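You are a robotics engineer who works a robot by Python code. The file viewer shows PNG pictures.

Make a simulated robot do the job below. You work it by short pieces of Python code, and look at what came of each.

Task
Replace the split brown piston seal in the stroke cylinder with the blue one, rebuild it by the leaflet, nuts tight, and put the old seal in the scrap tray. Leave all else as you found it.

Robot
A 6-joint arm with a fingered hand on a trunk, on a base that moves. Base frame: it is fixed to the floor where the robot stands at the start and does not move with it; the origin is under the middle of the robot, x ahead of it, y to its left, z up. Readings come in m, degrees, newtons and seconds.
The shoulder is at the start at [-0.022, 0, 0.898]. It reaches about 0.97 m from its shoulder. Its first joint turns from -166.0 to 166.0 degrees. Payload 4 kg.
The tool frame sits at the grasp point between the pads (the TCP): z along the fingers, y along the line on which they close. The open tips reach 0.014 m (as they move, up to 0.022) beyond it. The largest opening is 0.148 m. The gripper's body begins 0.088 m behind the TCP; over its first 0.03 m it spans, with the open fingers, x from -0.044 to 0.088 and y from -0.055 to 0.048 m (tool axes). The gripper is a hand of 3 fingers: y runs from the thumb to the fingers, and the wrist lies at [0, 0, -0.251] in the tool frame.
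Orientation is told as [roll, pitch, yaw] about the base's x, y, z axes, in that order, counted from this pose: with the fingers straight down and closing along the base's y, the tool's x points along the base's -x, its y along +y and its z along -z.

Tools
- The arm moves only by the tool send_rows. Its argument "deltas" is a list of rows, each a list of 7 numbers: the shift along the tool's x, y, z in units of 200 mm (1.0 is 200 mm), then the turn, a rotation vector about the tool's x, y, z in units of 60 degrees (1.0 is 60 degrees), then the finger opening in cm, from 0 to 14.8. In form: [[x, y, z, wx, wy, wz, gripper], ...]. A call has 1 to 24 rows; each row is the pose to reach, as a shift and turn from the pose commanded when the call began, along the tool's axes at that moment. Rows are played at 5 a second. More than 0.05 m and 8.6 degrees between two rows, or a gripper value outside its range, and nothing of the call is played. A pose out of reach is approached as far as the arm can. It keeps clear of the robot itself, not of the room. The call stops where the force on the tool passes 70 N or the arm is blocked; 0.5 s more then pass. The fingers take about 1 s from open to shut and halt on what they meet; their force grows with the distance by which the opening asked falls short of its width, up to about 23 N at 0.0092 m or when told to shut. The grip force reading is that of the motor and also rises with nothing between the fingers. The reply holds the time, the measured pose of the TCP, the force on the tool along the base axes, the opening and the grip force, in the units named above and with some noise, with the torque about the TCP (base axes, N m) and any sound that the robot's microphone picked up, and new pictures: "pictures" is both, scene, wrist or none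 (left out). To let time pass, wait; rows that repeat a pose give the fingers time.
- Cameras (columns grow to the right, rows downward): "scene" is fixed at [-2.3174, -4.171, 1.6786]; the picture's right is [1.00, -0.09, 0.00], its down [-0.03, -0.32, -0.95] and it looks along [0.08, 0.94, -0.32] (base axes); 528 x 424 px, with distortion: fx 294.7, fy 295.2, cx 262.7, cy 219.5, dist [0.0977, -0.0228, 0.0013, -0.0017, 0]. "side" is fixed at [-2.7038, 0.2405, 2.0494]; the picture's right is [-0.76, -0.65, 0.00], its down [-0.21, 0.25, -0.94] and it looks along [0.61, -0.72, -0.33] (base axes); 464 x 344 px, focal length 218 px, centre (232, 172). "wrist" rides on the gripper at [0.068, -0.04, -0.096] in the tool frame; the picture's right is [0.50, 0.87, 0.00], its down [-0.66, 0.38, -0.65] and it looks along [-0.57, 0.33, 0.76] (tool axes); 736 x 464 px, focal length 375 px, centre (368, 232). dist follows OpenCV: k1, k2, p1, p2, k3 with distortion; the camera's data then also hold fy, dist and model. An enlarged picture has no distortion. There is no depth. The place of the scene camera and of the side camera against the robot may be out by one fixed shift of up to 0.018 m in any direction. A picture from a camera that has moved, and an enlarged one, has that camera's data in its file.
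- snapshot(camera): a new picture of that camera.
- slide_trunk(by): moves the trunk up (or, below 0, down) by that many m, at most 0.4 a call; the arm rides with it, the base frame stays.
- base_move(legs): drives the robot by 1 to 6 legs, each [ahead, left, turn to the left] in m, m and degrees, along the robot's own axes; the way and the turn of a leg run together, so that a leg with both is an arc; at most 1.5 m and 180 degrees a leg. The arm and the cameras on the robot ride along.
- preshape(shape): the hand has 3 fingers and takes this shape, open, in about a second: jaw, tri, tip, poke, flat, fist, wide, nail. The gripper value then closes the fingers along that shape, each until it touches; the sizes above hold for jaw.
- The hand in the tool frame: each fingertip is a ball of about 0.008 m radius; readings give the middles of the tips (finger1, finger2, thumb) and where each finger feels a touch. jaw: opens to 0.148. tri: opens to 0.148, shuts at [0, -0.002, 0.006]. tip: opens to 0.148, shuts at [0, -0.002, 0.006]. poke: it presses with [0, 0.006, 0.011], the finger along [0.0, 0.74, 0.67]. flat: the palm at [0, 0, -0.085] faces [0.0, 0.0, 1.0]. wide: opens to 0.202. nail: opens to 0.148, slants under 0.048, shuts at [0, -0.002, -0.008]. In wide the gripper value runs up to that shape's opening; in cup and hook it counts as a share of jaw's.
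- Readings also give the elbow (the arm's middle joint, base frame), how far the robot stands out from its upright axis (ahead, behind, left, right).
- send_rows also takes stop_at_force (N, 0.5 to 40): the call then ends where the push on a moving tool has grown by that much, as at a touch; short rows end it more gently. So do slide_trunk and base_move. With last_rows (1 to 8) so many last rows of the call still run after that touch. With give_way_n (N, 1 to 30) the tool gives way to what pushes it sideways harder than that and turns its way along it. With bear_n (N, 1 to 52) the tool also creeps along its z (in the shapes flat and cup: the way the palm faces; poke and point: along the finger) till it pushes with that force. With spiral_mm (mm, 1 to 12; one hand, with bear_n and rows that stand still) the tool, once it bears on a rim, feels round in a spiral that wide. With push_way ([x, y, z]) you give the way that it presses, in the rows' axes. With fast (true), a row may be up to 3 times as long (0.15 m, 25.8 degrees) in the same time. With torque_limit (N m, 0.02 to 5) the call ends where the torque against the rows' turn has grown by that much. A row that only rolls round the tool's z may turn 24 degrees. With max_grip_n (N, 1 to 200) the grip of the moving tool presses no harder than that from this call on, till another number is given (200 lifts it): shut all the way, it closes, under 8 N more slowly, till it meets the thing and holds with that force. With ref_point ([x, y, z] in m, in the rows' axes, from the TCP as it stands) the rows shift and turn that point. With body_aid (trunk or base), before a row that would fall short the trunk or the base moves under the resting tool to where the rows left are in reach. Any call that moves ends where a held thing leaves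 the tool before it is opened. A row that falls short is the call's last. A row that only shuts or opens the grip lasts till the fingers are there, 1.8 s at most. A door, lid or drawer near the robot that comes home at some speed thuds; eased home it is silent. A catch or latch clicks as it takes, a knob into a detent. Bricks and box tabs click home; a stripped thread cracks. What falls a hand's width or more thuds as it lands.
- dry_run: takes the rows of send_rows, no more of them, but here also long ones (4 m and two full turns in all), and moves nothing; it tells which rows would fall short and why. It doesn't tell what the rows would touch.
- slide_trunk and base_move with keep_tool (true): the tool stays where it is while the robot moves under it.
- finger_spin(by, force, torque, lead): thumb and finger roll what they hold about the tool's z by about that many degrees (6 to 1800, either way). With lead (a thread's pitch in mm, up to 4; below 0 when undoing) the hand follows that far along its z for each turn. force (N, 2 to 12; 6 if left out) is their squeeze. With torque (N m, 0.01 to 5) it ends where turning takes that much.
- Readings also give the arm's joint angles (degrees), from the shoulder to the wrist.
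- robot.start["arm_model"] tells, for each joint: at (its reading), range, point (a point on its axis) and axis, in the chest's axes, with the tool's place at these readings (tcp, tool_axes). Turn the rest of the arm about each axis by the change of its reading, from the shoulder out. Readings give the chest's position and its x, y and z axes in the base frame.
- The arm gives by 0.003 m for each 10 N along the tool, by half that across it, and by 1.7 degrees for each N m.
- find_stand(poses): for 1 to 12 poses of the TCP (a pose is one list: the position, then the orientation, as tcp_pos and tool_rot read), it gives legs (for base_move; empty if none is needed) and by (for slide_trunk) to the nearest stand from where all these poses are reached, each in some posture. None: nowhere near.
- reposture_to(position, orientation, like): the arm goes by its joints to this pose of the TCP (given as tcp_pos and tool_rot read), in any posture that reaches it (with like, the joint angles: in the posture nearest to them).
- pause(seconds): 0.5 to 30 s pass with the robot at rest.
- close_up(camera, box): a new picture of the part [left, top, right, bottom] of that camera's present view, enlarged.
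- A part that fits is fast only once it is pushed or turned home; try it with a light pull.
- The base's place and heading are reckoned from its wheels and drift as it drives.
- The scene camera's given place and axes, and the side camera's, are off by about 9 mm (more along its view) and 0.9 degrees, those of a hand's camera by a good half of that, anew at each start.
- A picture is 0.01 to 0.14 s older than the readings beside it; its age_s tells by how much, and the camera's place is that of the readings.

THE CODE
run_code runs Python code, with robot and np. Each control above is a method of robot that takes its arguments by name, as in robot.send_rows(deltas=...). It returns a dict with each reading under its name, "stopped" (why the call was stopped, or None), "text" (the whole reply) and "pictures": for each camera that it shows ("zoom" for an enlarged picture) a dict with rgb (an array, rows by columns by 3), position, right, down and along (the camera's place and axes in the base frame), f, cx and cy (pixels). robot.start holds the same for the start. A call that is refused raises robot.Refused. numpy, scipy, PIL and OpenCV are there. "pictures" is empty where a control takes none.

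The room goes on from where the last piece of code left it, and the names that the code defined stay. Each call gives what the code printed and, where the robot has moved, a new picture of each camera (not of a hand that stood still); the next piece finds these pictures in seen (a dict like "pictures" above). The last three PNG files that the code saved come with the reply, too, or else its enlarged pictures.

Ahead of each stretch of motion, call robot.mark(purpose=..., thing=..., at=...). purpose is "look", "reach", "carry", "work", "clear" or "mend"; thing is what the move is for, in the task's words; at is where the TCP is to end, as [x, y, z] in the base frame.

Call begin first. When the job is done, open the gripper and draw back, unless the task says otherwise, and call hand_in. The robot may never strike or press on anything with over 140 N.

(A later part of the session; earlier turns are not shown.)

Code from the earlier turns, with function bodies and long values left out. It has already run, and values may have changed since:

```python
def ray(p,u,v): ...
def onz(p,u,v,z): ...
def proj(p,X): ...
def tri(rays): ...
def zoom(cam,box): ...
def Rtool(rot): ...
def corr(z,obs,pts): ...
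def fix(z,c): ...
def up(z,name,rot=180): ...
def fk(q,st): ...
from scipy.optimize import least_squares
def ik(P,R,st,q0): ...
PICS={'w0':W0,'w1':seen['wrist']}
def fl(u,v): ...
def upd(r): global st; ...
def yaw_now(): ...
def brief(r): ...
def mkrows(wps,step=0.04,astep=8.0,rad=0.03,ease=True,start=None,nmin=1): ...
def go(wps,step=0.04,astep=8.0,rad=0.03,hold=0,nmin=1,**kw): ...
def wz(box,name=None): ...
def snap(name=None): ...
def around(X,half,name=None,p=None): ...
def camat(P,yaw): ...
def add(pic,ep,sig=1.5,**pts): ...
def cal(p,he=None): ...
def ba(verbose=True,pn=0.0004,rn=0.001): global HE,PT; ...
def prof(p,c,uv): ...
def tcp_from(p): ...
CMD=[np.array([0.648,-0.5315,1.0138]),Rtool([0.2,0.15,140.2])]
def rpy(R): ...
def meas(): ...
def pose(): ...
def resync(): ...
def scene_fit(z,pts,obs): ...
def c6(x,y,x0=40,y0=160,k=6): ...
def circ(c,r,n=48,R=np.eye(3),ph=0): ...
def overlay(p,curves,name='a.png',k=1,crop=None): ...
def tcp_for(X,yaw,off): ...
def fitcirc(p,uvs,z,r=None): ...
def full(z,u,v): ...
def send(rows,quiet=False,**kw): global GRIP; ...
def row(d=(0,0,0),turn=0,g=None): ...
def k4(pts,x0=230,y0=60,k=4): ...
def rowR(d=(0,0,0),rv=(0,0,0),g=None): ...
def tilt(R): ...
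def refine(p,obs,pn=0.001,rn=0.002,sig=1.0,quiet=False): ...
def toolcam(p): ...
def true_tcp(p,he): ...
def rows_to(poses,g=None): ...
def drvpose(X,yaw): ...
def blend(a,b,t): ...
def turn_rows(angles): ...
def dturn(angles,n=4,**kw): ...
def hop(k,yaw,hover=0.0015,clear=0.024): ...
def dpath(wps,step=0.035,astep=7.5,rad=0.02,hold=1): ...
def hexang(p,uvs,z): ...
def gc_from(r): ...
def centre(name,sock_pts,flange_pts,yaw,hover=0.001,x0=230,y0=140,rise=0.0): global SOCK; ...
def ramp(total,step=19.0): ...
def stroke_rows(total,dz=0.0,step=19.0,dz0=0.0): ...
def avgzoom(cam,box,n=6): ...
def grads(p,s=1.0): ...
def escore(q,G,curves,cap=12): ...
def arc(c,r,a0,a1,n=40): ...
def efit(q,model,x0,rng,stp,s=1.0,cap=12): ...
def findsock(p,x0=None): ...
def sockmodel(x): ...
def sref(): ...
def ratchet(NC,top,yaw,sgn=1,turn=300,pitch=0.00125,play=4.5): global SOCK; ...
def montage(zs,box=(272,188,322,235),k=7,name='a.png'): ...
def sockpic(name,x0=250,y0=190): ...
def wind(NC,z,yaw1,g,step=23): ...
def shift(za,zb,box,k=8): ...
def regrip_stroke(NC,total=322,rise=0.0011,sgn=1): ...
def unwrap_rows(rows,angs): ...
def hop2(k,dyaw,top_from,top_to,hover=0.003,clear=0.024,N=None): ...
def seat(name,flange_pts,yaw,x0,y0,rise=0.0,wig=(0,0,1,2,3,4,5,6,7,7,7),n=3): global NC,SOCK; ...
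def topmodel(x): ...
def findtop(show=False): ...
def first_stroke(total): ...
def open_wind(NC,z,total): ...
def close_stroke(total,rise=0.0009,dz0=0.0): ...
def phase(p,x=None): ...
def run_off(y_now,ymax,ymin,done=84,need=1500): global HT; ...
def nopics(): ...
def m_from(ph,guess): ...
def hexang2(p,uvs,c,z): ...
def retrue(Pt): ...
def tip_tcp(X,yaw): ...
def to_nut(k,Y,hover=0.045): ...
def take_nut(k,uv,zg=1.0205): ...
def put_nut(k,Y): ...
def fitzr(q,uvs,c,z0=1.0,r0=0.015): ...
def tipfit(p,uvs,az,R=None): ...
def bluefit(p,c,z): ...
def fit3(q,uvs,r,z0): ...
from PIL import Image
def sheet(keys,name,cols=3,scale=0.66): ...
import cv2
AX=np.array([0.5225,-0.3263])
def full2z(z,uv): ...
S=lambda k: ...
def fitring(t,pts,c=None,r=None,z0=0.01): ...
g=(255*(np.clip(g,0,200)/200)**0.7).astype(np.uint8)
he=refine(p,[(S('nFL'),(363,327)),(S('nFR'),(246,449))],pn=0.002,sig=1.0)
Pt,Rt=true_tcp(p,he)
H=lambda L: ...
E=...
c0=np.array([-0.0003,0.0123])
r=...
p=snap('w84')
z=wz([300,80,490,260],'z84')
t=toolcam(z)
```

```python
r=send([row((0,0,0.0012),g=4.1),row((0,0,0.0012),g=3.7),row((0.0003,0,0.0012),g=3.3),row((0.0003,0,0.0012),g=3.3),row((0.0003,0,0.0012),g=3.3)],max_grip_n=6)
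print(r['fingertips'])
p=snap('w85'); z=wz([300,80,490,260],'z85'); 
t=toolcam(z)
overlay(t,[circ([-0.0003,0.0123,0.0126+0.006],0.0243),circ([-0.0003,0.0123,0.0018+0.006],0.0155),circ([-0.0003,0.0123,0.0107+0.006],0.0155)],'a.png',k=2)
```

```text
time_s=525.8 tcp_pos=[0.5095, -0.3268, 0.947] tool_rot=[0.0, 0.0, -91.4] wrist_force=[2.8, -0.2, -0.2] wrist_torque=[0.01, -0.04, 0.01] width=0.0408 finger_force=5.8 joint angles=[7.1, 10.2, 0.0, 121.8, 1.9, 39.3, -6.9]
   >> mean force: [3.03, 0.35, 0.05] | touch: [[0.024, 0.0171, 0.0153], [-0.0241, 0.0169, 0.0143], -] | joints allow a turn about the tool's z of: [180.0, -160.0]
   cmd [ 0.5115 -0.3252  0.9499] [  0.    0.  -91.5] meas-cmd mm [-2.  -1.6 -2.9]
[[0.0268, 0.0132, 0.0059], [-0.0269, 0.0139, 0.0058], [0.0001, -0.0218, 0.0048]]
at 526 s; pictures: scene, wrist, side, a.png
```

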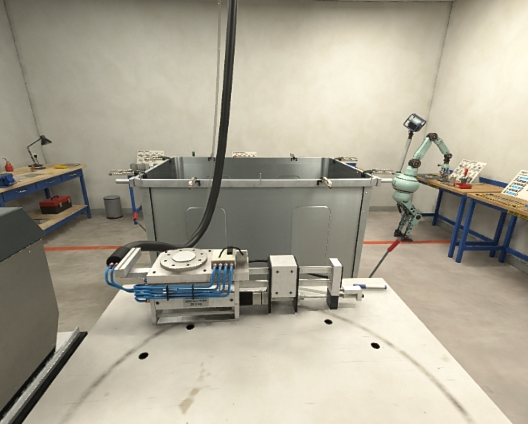

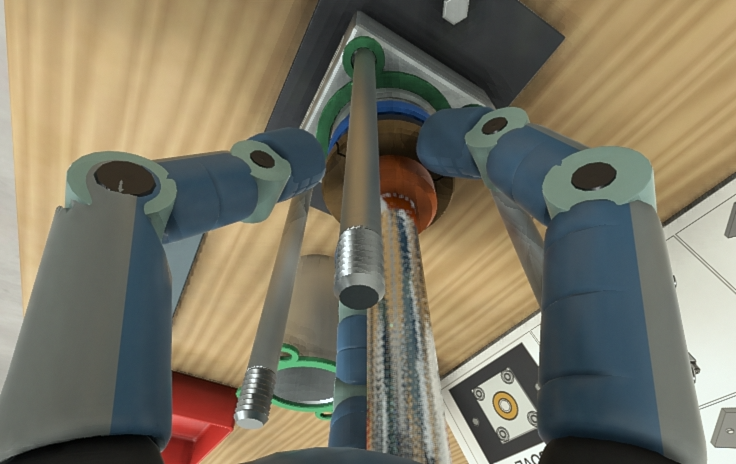

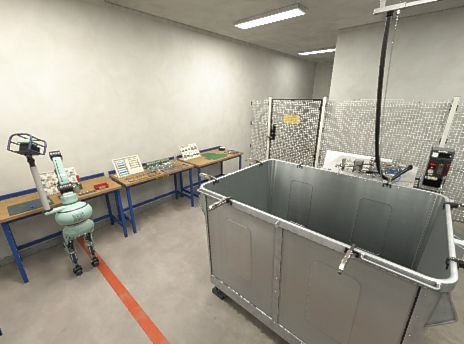

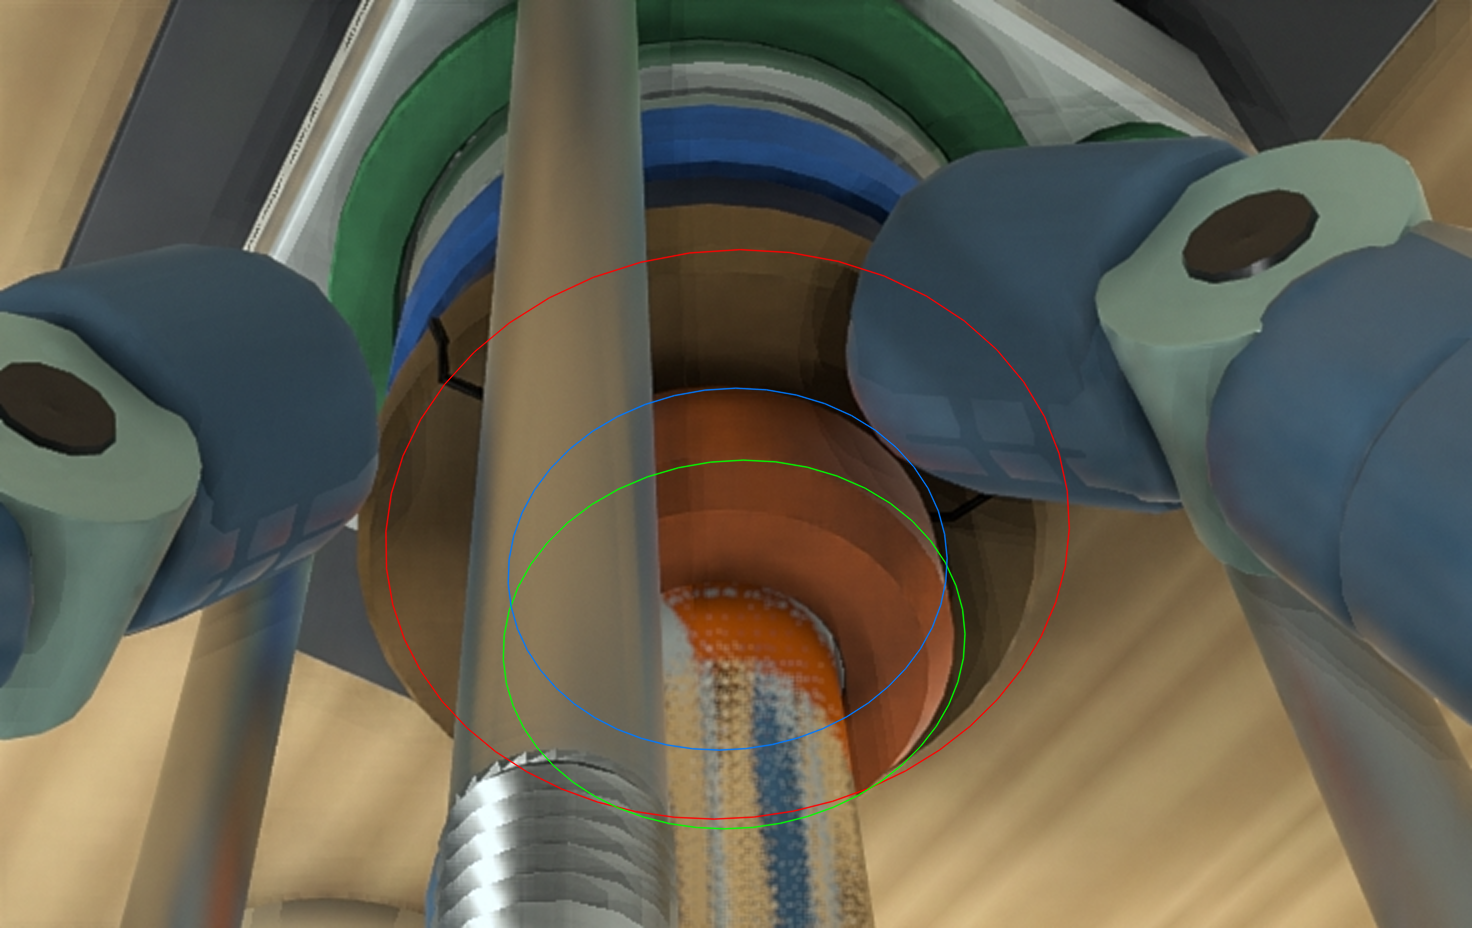

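```python
r=send([row((0,0,0.0008)),row((0,0,0.0016)),row((0,0,0.0016)),row((0,0,0.0016))])
print(r['fingertips'])
p=snap('w86'); z=wz([300,80,490,260],'z86'); 
t=toolcam(z)
overlay(t,[circ([-0.0003,0.0115,0.0126+0.007],0.0243),circ([-0.0003,0.0115,0.0018+0.007],0.0155),circ([-0.0003,0.0115,0.0107+0.007],0.0155)],'a.png',k=2)
```

```text
time_s=528.7 tcp_pos=[0.5106, -0.3265, 0.9491] tool_rot=[0.0, 0.0, -91.4] wrist_force=[1.9, 0.7, 0.2] wrist_torque=[0.0, -0.03, 0.0] width=0.0408 finger_force=5.7 joint angles=[7.1, 9.9, 0.0, 121.7, 1.9, 39.7, -6.9]
   >> mean force: [2.8, -0.04, 0.26] | touch: [[0.0228, 0.0169, 0.0144], [-0.0246, 0.0158, 0.0143], -] | joints allow a turn about the tool's z of: [180.0, -160.0]
   cmd [ 0.5115 -0.3252  0.9515] [  0.    0.  -91.5] meas-cmd mm [-0.9 -1.3 -2.4]
[[0.0263, 0.0145, 0.0058], [-0.0263, 0.0135, 0.0057], [0.0001, -0.0218, 0.0048]]
at 529 s; pictures: scene, wrist, side, a.png
```

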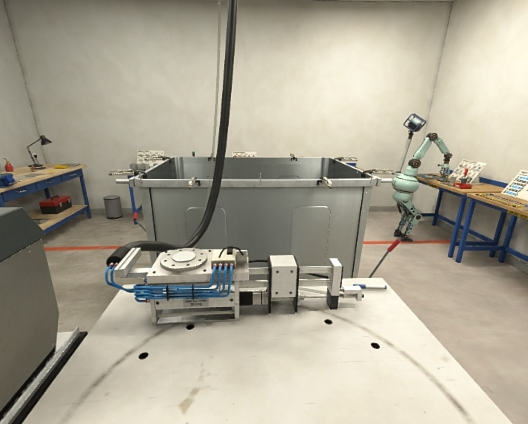

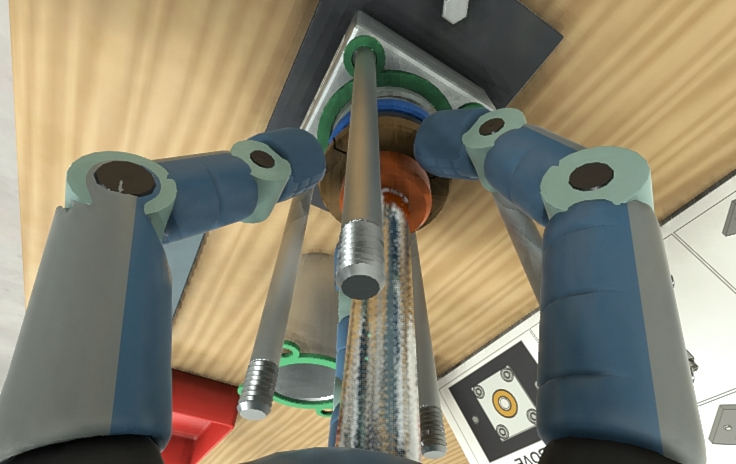

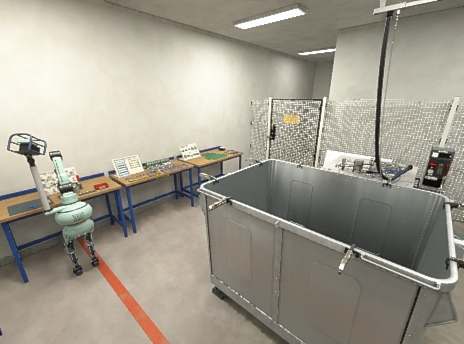

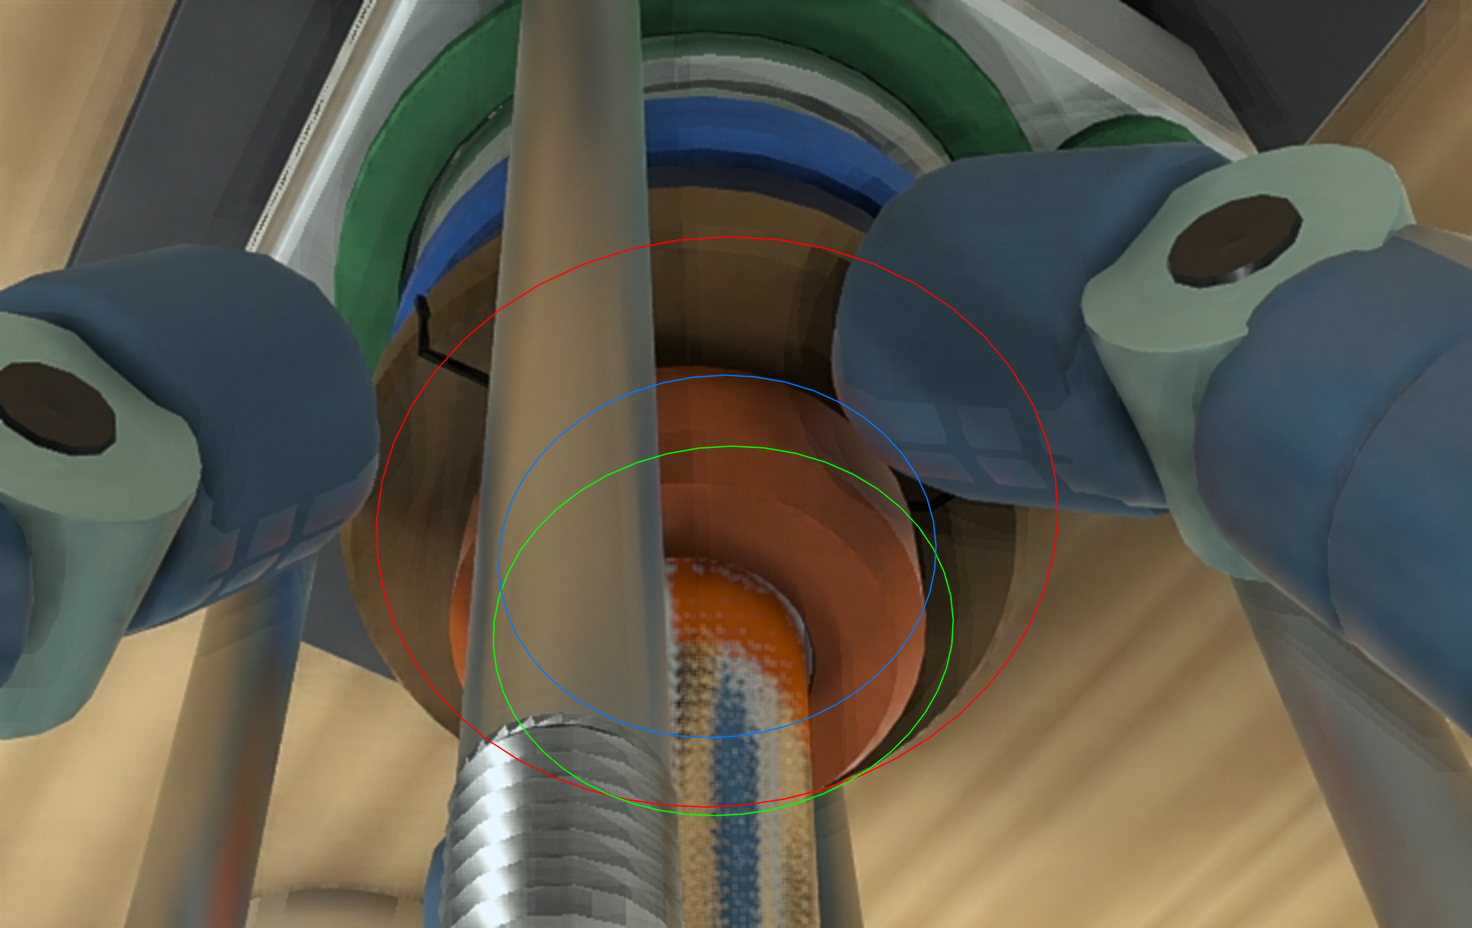

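```python
t=toolcam(PICS['z83'])
def fitc(t,pts,r,z):
    X=np.array([onz(t,*uv,z) for uv in pts])[:,:2]
    o=least_squares(lambda c: np.linalg.norm(X-c[:2],axis=1)-c[2],[0,0.012,r],x_scale=0.001); return (o.x*1000).round(2),(np.abs(o.fun).max()*1000).round(2)
for z_ in (0.0115,0.0126,0.0135): print('seal',z_,fitc(t,E['seal_ch'],0.0243,z_))
for z_ in (0.001,0.0018,0.003): print('bumper',z_,fitc(t,E['b_ch'],0.0155,z_))
for z_ in (0.034,0.035,0.036): print('blue',z_,fitc(t,E['blue_lo'],0.0245,z_))
def gam(k,sc=2):
    g=cv2.resize(PICS[k]['rgb'],None,fx=sc,fy=sc,interpolation=cv2.INTER_CUBIC).astype(float)
    return (255*(np.clip(g,0,200)/200)**0.7).astype(np.uint8)
Image.fromarray(gam('z56')).save('a.png'); Image.fromarray(gam('z79c')).save('b.png')
```

```text
seal 0.0115 (array([-0.07, 11.11, 24.09]), np.float64(0.48))
seal 0.0126 (array([-0.73, 11.58, 24.34]), np.float64(0.48))
seal 0.0135 (array([-1.27, 11.96, 24.54]), np.float64(0.49))
bumper 0.001 (array([-0.66, 11.35, 16.1 ]), np.float64(0.34))
bumper 0.0018 (array([-1.19, 11.73, 16.23]), np.float64(0.35))
bumper 0.003 (array([-1.99, 12.3 , 16.43]), np.float64(0.35))
blue 0.034 (array([ 0.63, 10.91, 23.44]), np.float64(0.14))
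blue 0.035 (array([ 0.14, 11.26, 23.62]), np.float64(0.14))
blue 0.036 (array([-0.34, 11.61, 23.8 ]), np.float64(0.14))
at 529 s; pictures: a.png, b.png
```

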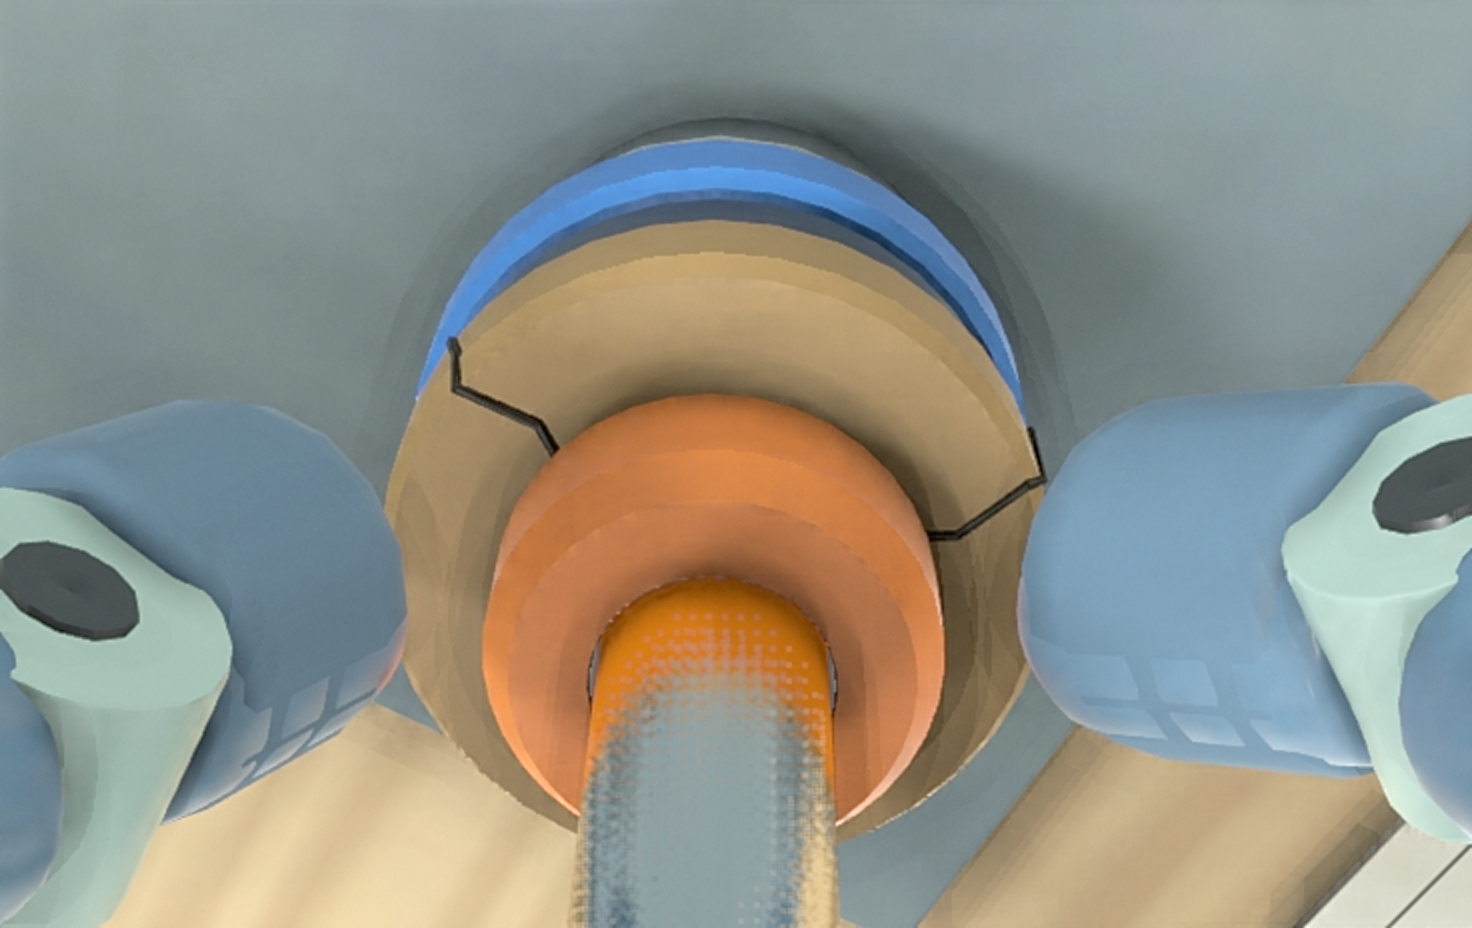

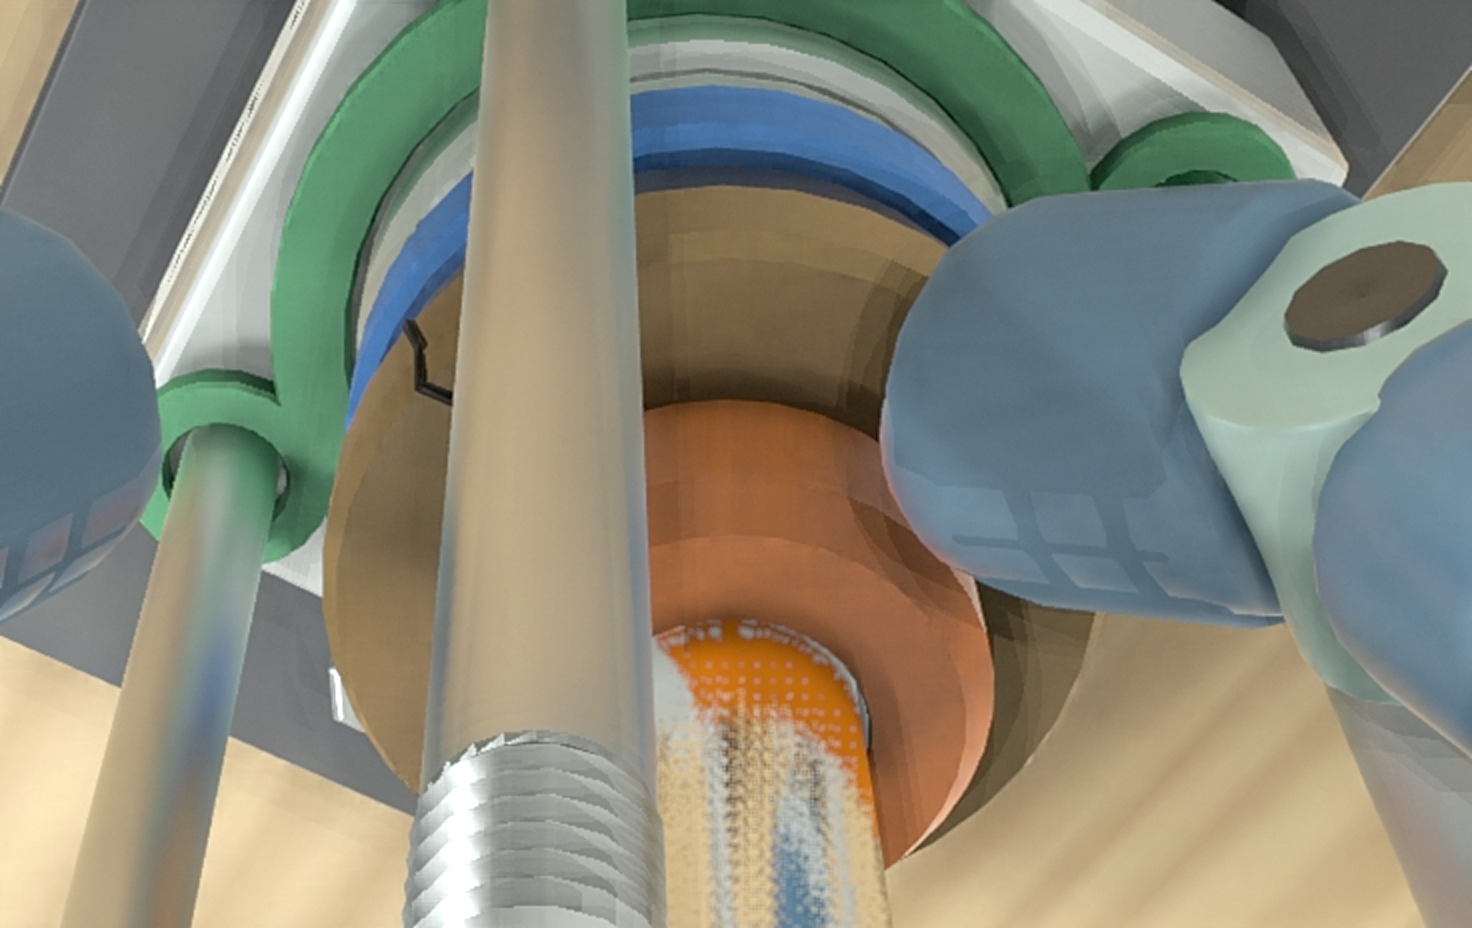

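```python
import linecache
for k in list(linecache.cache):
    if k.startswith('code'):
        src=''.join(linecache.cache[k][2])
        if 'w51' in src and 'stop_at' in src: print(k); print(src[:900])
r=send([row((0.001,0,0.0003)),row((0.002,0,0.0006)),row((0.002,0,0.0006)),row((0.002,0,0.0006))])
print(r['fingertips'])
p=snap('w87'); z=wz([300,80,490,260],'z87'); Image.fromarray(gam('z87')).save('a.png')
```

```text
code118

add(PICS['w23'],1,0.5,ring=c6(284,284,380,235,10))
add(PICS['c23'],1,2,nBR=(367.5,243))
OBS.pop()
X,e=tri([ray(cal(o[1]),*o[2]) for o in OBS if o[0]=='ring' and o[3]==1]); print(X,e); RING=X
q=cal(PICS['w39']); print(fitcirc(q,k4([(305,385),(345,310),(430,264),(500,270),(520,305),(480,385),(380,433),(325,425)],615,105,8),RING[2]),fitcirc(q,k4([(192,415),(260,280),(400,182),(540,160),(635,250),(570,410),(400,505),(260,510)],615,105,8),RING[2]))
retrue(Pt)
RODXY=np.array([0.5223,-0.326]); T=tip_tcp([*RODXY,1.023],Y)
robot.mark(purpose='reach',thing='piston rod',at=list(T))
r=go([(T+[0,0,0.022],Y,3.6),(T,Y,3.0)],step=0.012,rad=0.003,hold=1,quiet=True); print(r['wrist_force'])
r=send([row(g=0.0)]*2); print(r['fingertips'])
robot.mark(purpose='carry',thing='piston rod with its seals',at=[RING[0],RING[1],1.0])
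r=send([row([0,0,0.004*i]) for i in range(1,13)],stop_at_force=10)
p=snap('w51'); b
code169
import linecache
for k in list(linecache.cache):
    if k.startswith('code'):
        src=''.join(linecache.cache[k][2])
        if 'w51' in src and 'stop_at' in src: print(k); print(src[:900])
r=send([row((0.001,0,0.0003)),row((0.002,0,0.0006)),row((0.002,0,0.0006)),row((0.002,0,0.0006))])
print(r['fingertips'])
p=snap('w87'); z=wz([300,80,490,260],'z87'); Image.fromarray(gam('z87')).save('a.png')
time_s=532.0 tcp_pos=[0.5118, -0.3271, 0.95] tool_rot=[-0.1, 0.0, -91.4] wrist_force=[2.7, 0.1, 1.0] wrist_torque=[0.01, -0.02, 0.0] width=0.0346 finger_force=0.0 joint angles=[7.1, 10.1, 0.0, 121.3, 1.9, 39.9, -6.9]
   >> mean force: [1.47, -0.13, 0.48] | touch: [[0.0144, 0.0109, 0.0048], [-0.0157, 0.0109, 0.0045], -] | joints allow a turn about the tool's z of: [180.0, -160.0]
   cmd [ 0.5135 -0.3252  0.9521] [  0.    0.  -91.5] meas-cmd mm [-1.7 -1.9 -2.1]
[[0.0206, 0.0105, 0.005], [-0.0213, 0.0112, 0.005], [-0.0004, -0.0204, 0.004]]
at 532 s; pictures: scene, wrist, side, a.png
```

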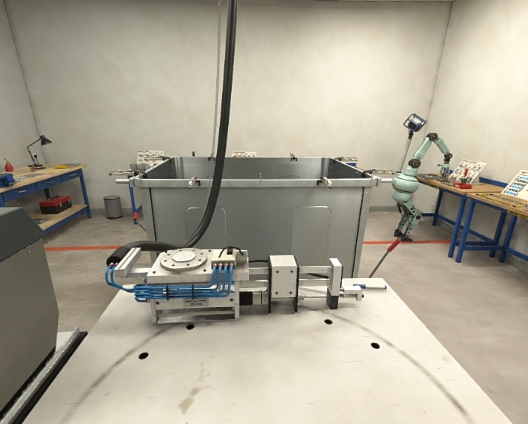

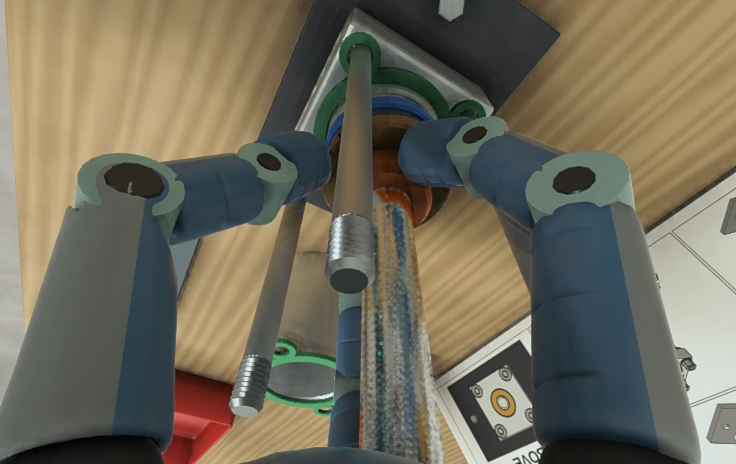

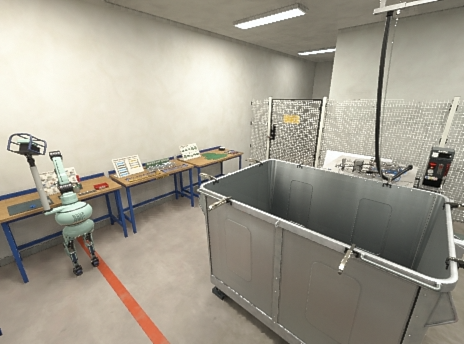

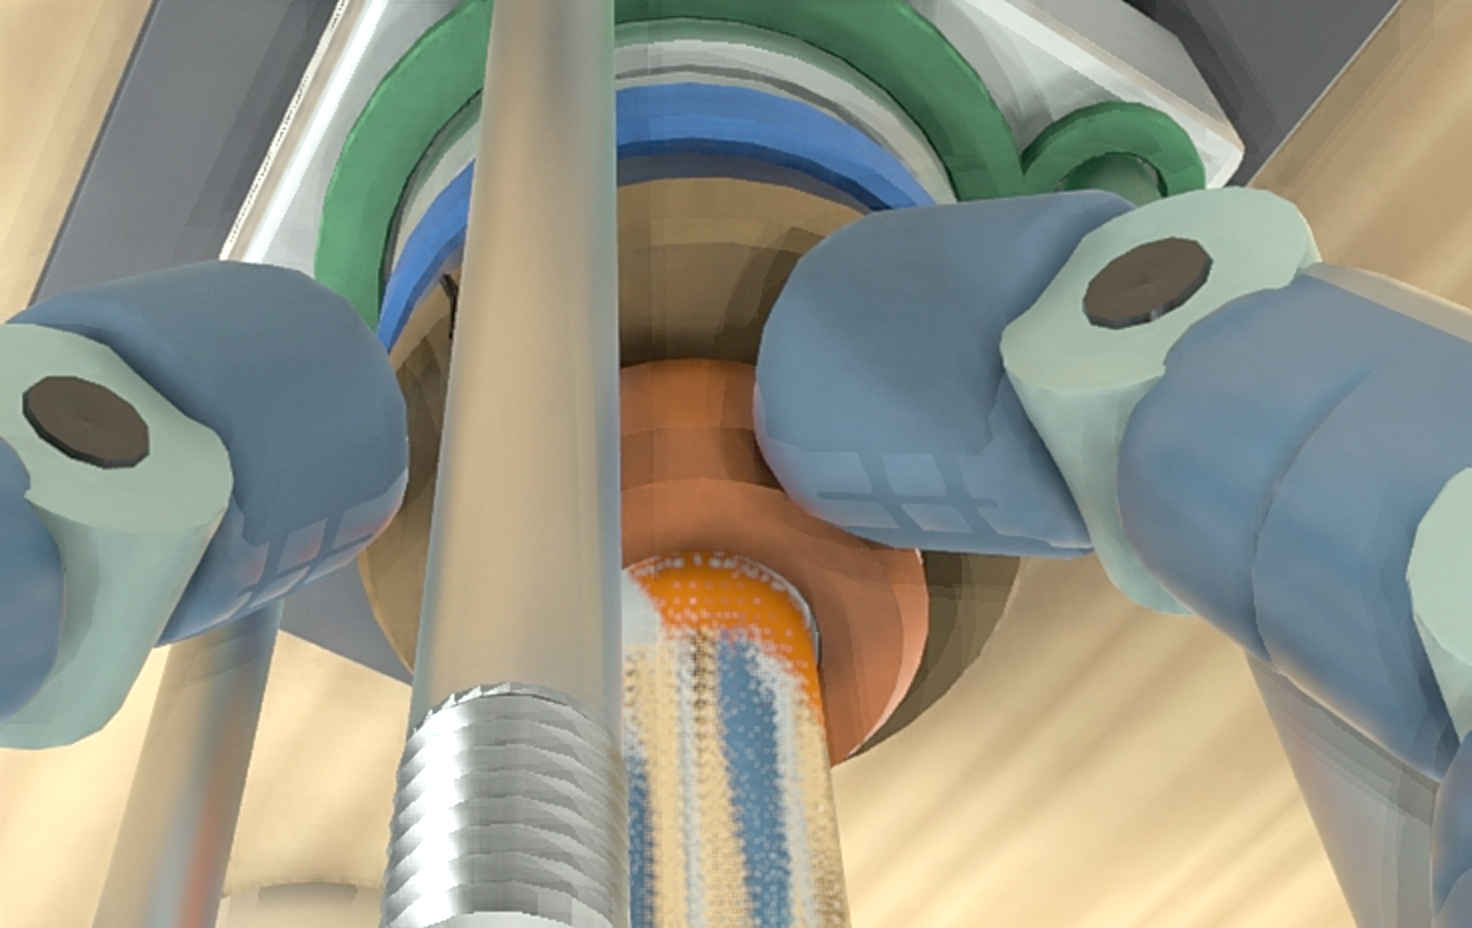

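```python
robot.mark(purpose='work',thing='pull the orange bumper off the rod',at=[0.514,-0.3252,0.958])
r=send([row((0.0005,0,d)) for d in (0.0015,0.003,0.0045,0.006,0.006,0.006,0.006)],stop_at_force=15)
print(r['fingertips'])
p=snap('w88'); z=wz([300,80,490,260],'z88'); Image.fromarray(gam('z88')).save('a.png')
s=avgzoom('scene',[443,172,447,175],8); PICS['s88']=s; Image.fromarray(s['rgb']).resize((1056,792),Image.BICUBIC).save('b.png')
```

```text
time_s=533.5 tcp_pos=[0.5128, -0.3254, 0.9554] tool_rot=[-0.1, 0.0, -91.4] wrist_force=[-0.2, -1.1, 0.0] wrist_torque=[-0.03, 0.0, -0.03] width=0.0328 finger_force=0.0 joint angles=[7.1, 9.6, 0.0, 120.9, 1.8, 40.9, -6.8]
   >> mean force: [0.12, 0.34, 0.24] | joints allow a turn about the tool's z of: [180.0, -160.0]
   cmd [ 0.514  -0.3252  0.9581] [  0.    0.  -91.5] meas-cmd mm [-1.2 -0.2 -2.7]
[[0.0206, 0.0117, 0.0049], [-0.0209, 0.0128, 0.006], [-0.0004, -0.0232, 0.0061]]
at 534 s; pictures: scene, wrist, side, a.png, b.png
```

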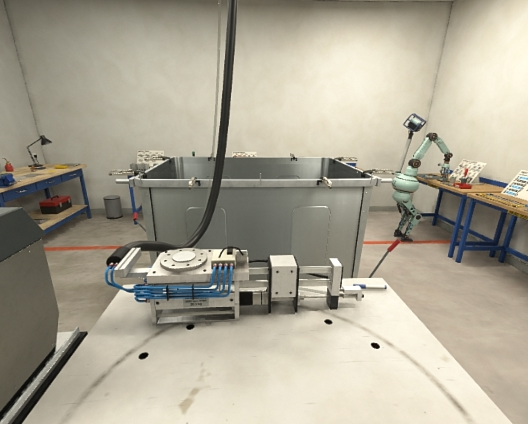

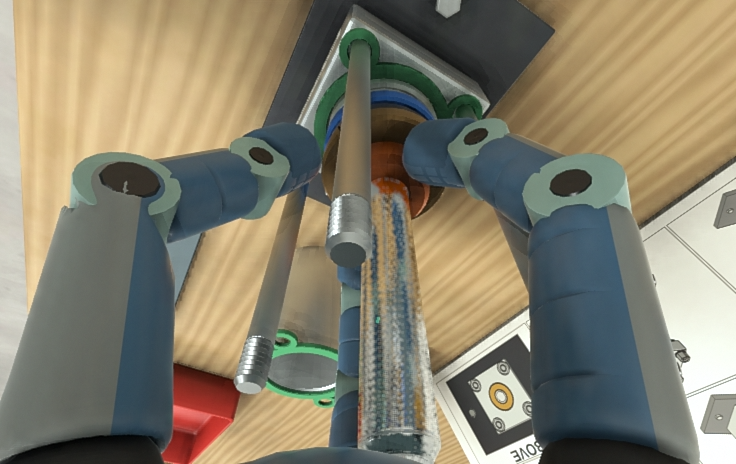

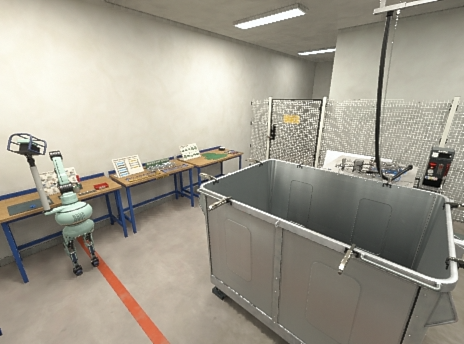

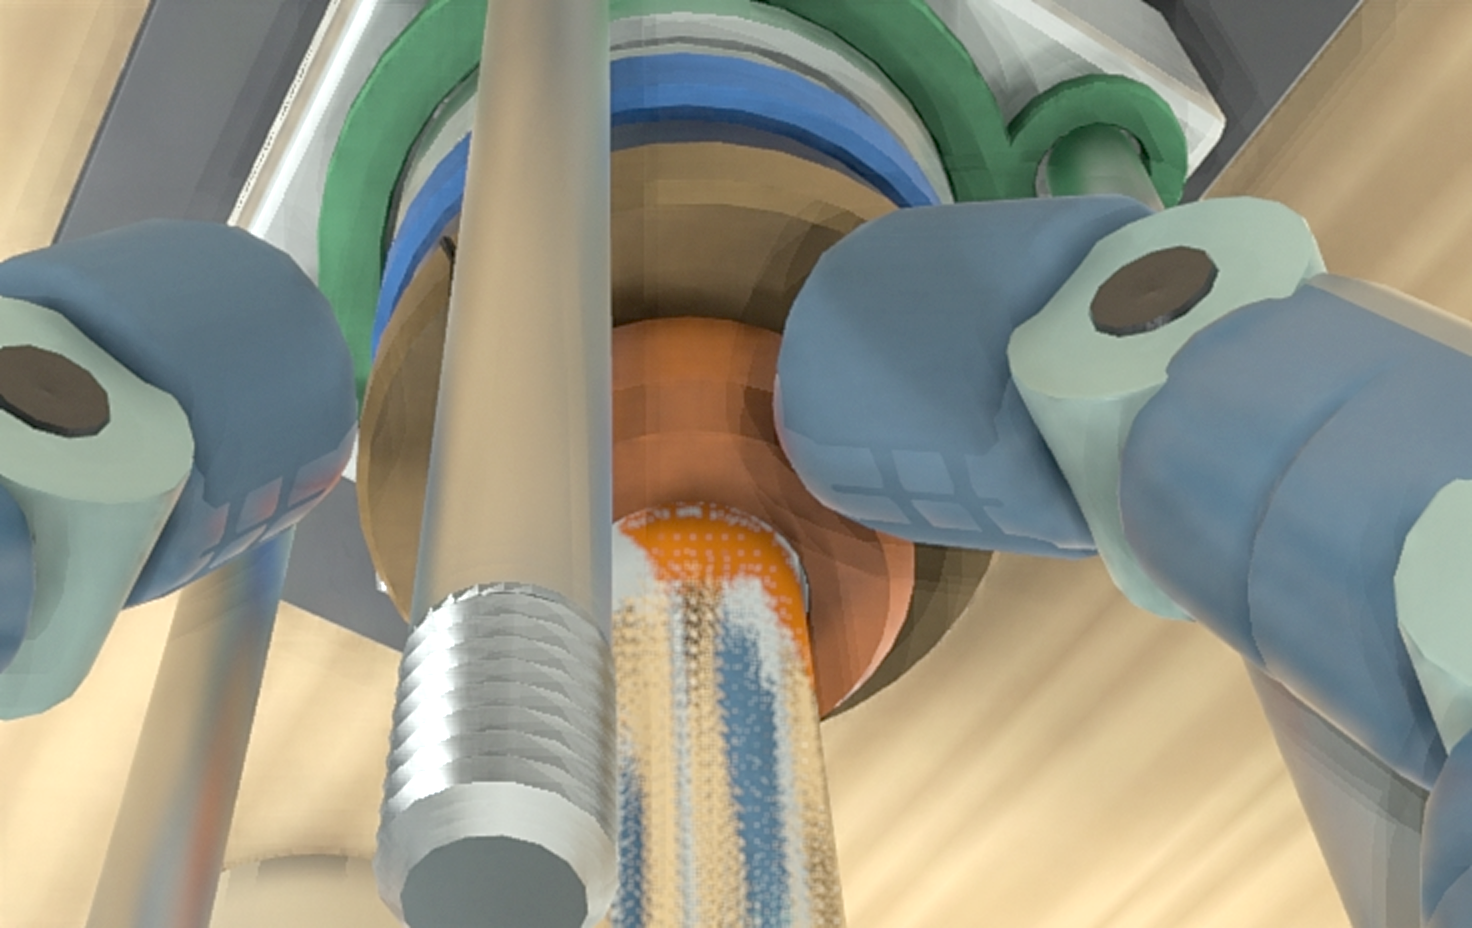

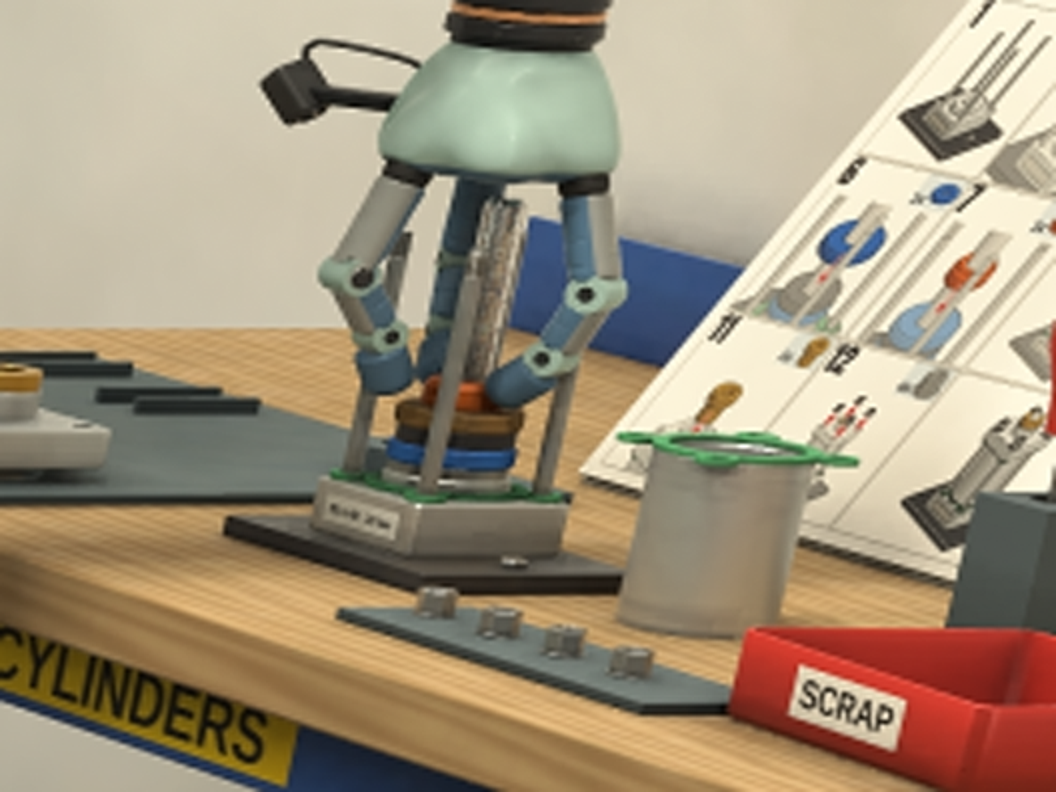

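```python
robot.mark(purpose='reach',thing='orange bumper',at=[0.5135,-0.3252,0.948])
r=go([((0.5125,-0.3252,0.957),-91.5,4.0),((0.5112,-0.3252,0.9535),-91.5,4.0)],step=0.003,hold=1,quiet=True,max_grip_n=16)
r=go([((0.5112,-0.3252,0.945),-91.5,4.0)],step=0.0012,stop_at_force=2.0)
print(r['fingertips'])
p=snap('w89'); z=wz([300,80,490,260],'z89'); 
t=toolcam(z)
overlay(t,[circ([-0.0007,0.012,0.0126+0.004],0.0243),circ([-0.0007,0.012,0.0018+0.004],0.016),circ([-0.0007,0.012,0.0107+0.004],0.016)],'a.png',k=2)
```

```text
time_s=535.6 tcp_pos=[0.5085, -0.3269, 0.9496] tool_rot=[-0.1, 0.0, -91.4] wrist_force=[0.2, 0.2, 0.9] wrist_torque=[-0.01, 0.0, -0.02] width=0.0406 finger_force=0.1 joint angles=[7.2, 9.8, 0.0, 121.7, 1.9, 39.9, -7.0]
   >> joints allow a turn about the tool's z of: [180.0, -160.0] | stopped in row 3: the force on the tool changed by as much as was asked; the commanded pose now lies on the row's line, as far along as the tool got
   STOPPED stopped in row 3: the force on the tool changed by as much as was asked; the commanded pose now lies on the row's line, as far along as the tool got
   cmd [ 0.5112 -0.3252  0.9496] [  0.    0.  -91.5] meas-cmd mm [-2.7 -1.7 -0. ]
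[[0.024, 0.0136, 0.0055], [-0.0241, 0.014, 0.0066], [-0.0005, -0.0279, 0.0053]]
at 536 s; pictures: scene, wrist, side, a.png
```

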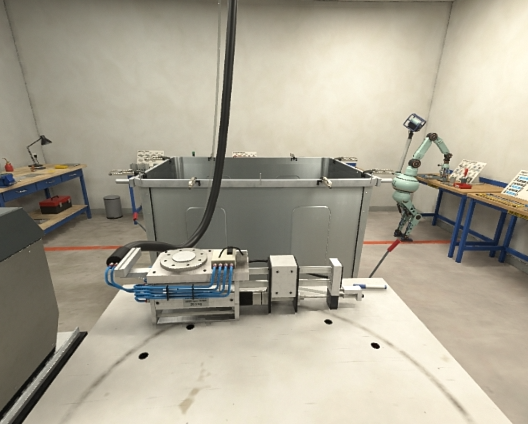

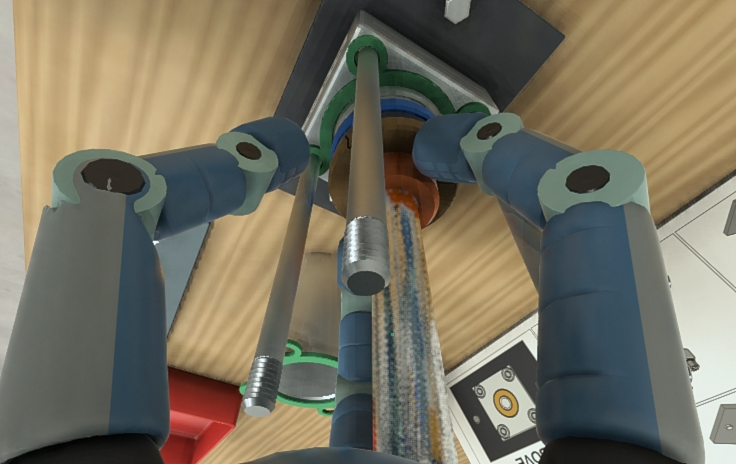

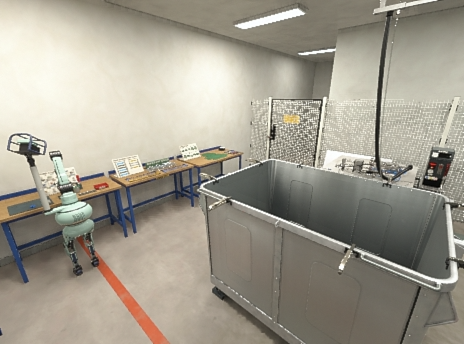

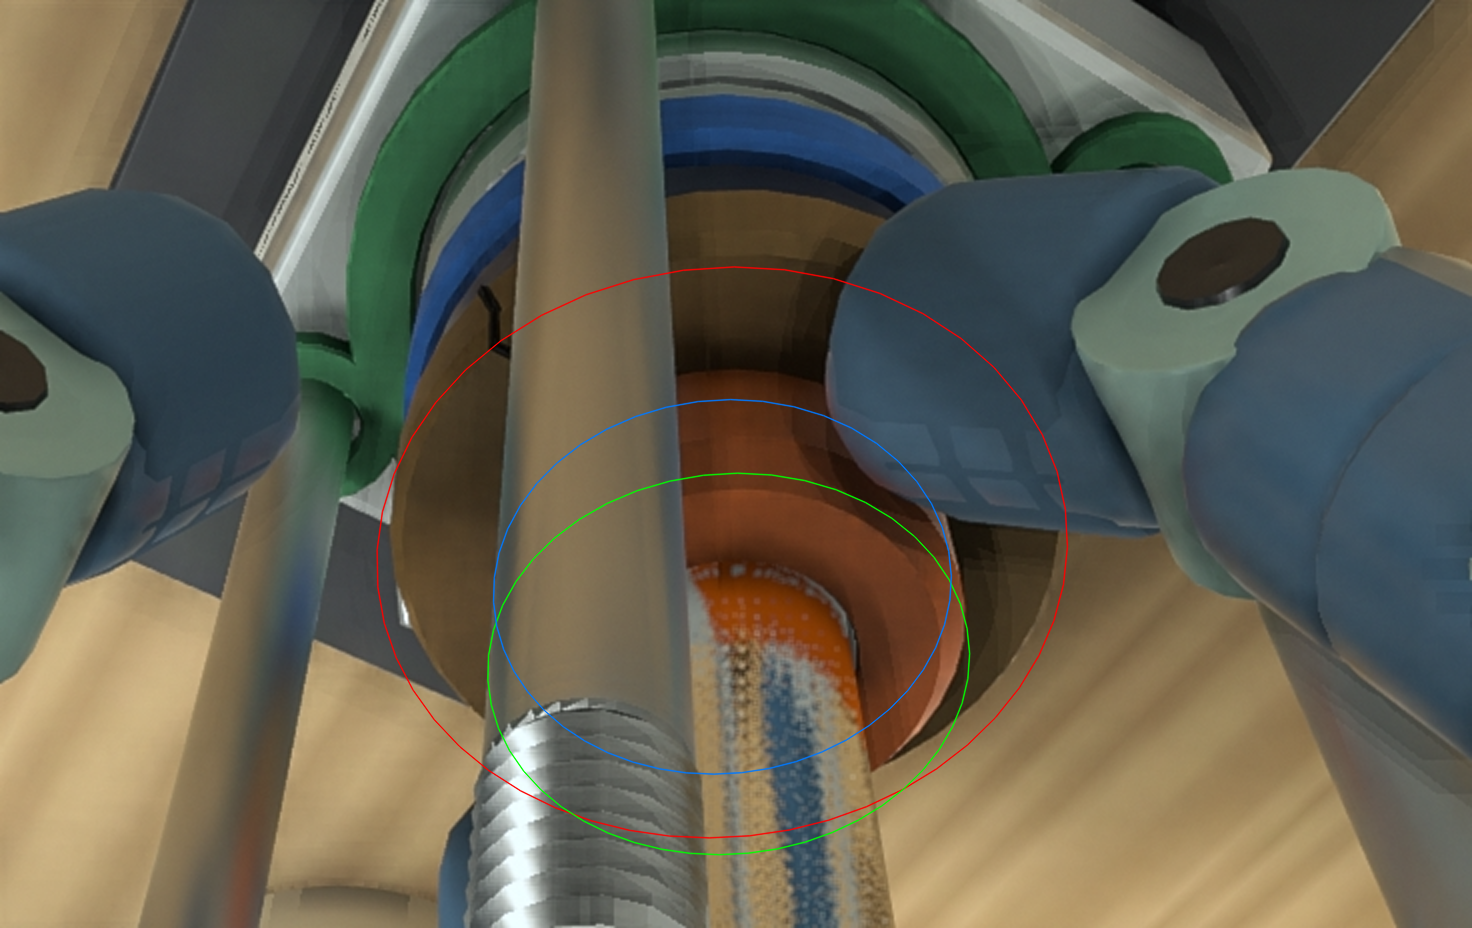

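```python
r=send([row((0.0005,0.0003,-d)) for d in (0.0015,0.003,0.004,0.005,0.006)],stop_at_force=3.5)
print(r['fingertips'])
p=snap('w90'); z=wz([300,80,490,260],'z90'); 
t=toolcam(z)
overlay(t,[circ([-0.0007,0.012,0.0126+0.004],0.0243),circ([-0.0007,0.012,0.0018+0.004],0.016),circ([-0.0007,0.012,0.0107+0.004],0.016)],'a.png',k=2)
```

```text
time_s=536.7 tcp_pos=[0.5098, -0.3276, 0.95] tool_rot=[-0.1, 0.0, -91.4] wrist_force=[0.1, 0.6, 0.7] wrist_torque=[-0.02, -0.01, 0.01] width=0.0407 finger_force=0.0 joint angles=[7.2, 9.9, 0.0, 121.7, 1.9, 39.8, -7.0]
   >> touch: [-, [-0.022, 0.0162, 0.0151], -] | joints allow a turn about the tool's z of: [180.0, -160.0] | stopped in row 3: the force on the tool changed by as much as was asked; the commanded pose now lies on the row's line, as far along as the tool got
   STOPPED stopped in row 3: the force on the tool changed by as much as was asked; the commanded pose now lies on the row's line, as far along as the tool got
   cmd [ 0.5112 -0.3252  0.9496] [  0.    0.  -91.5] meas-cmd mm [-1.4 -2.4  0.4]
[[0.024, 0.0136, 0.0055], [-0.0241, 0.014, 0.0066], [-0.0005, -0.0279, 0.0053]]
at 537 s; pictures: scene, wrist, side, a.png
```

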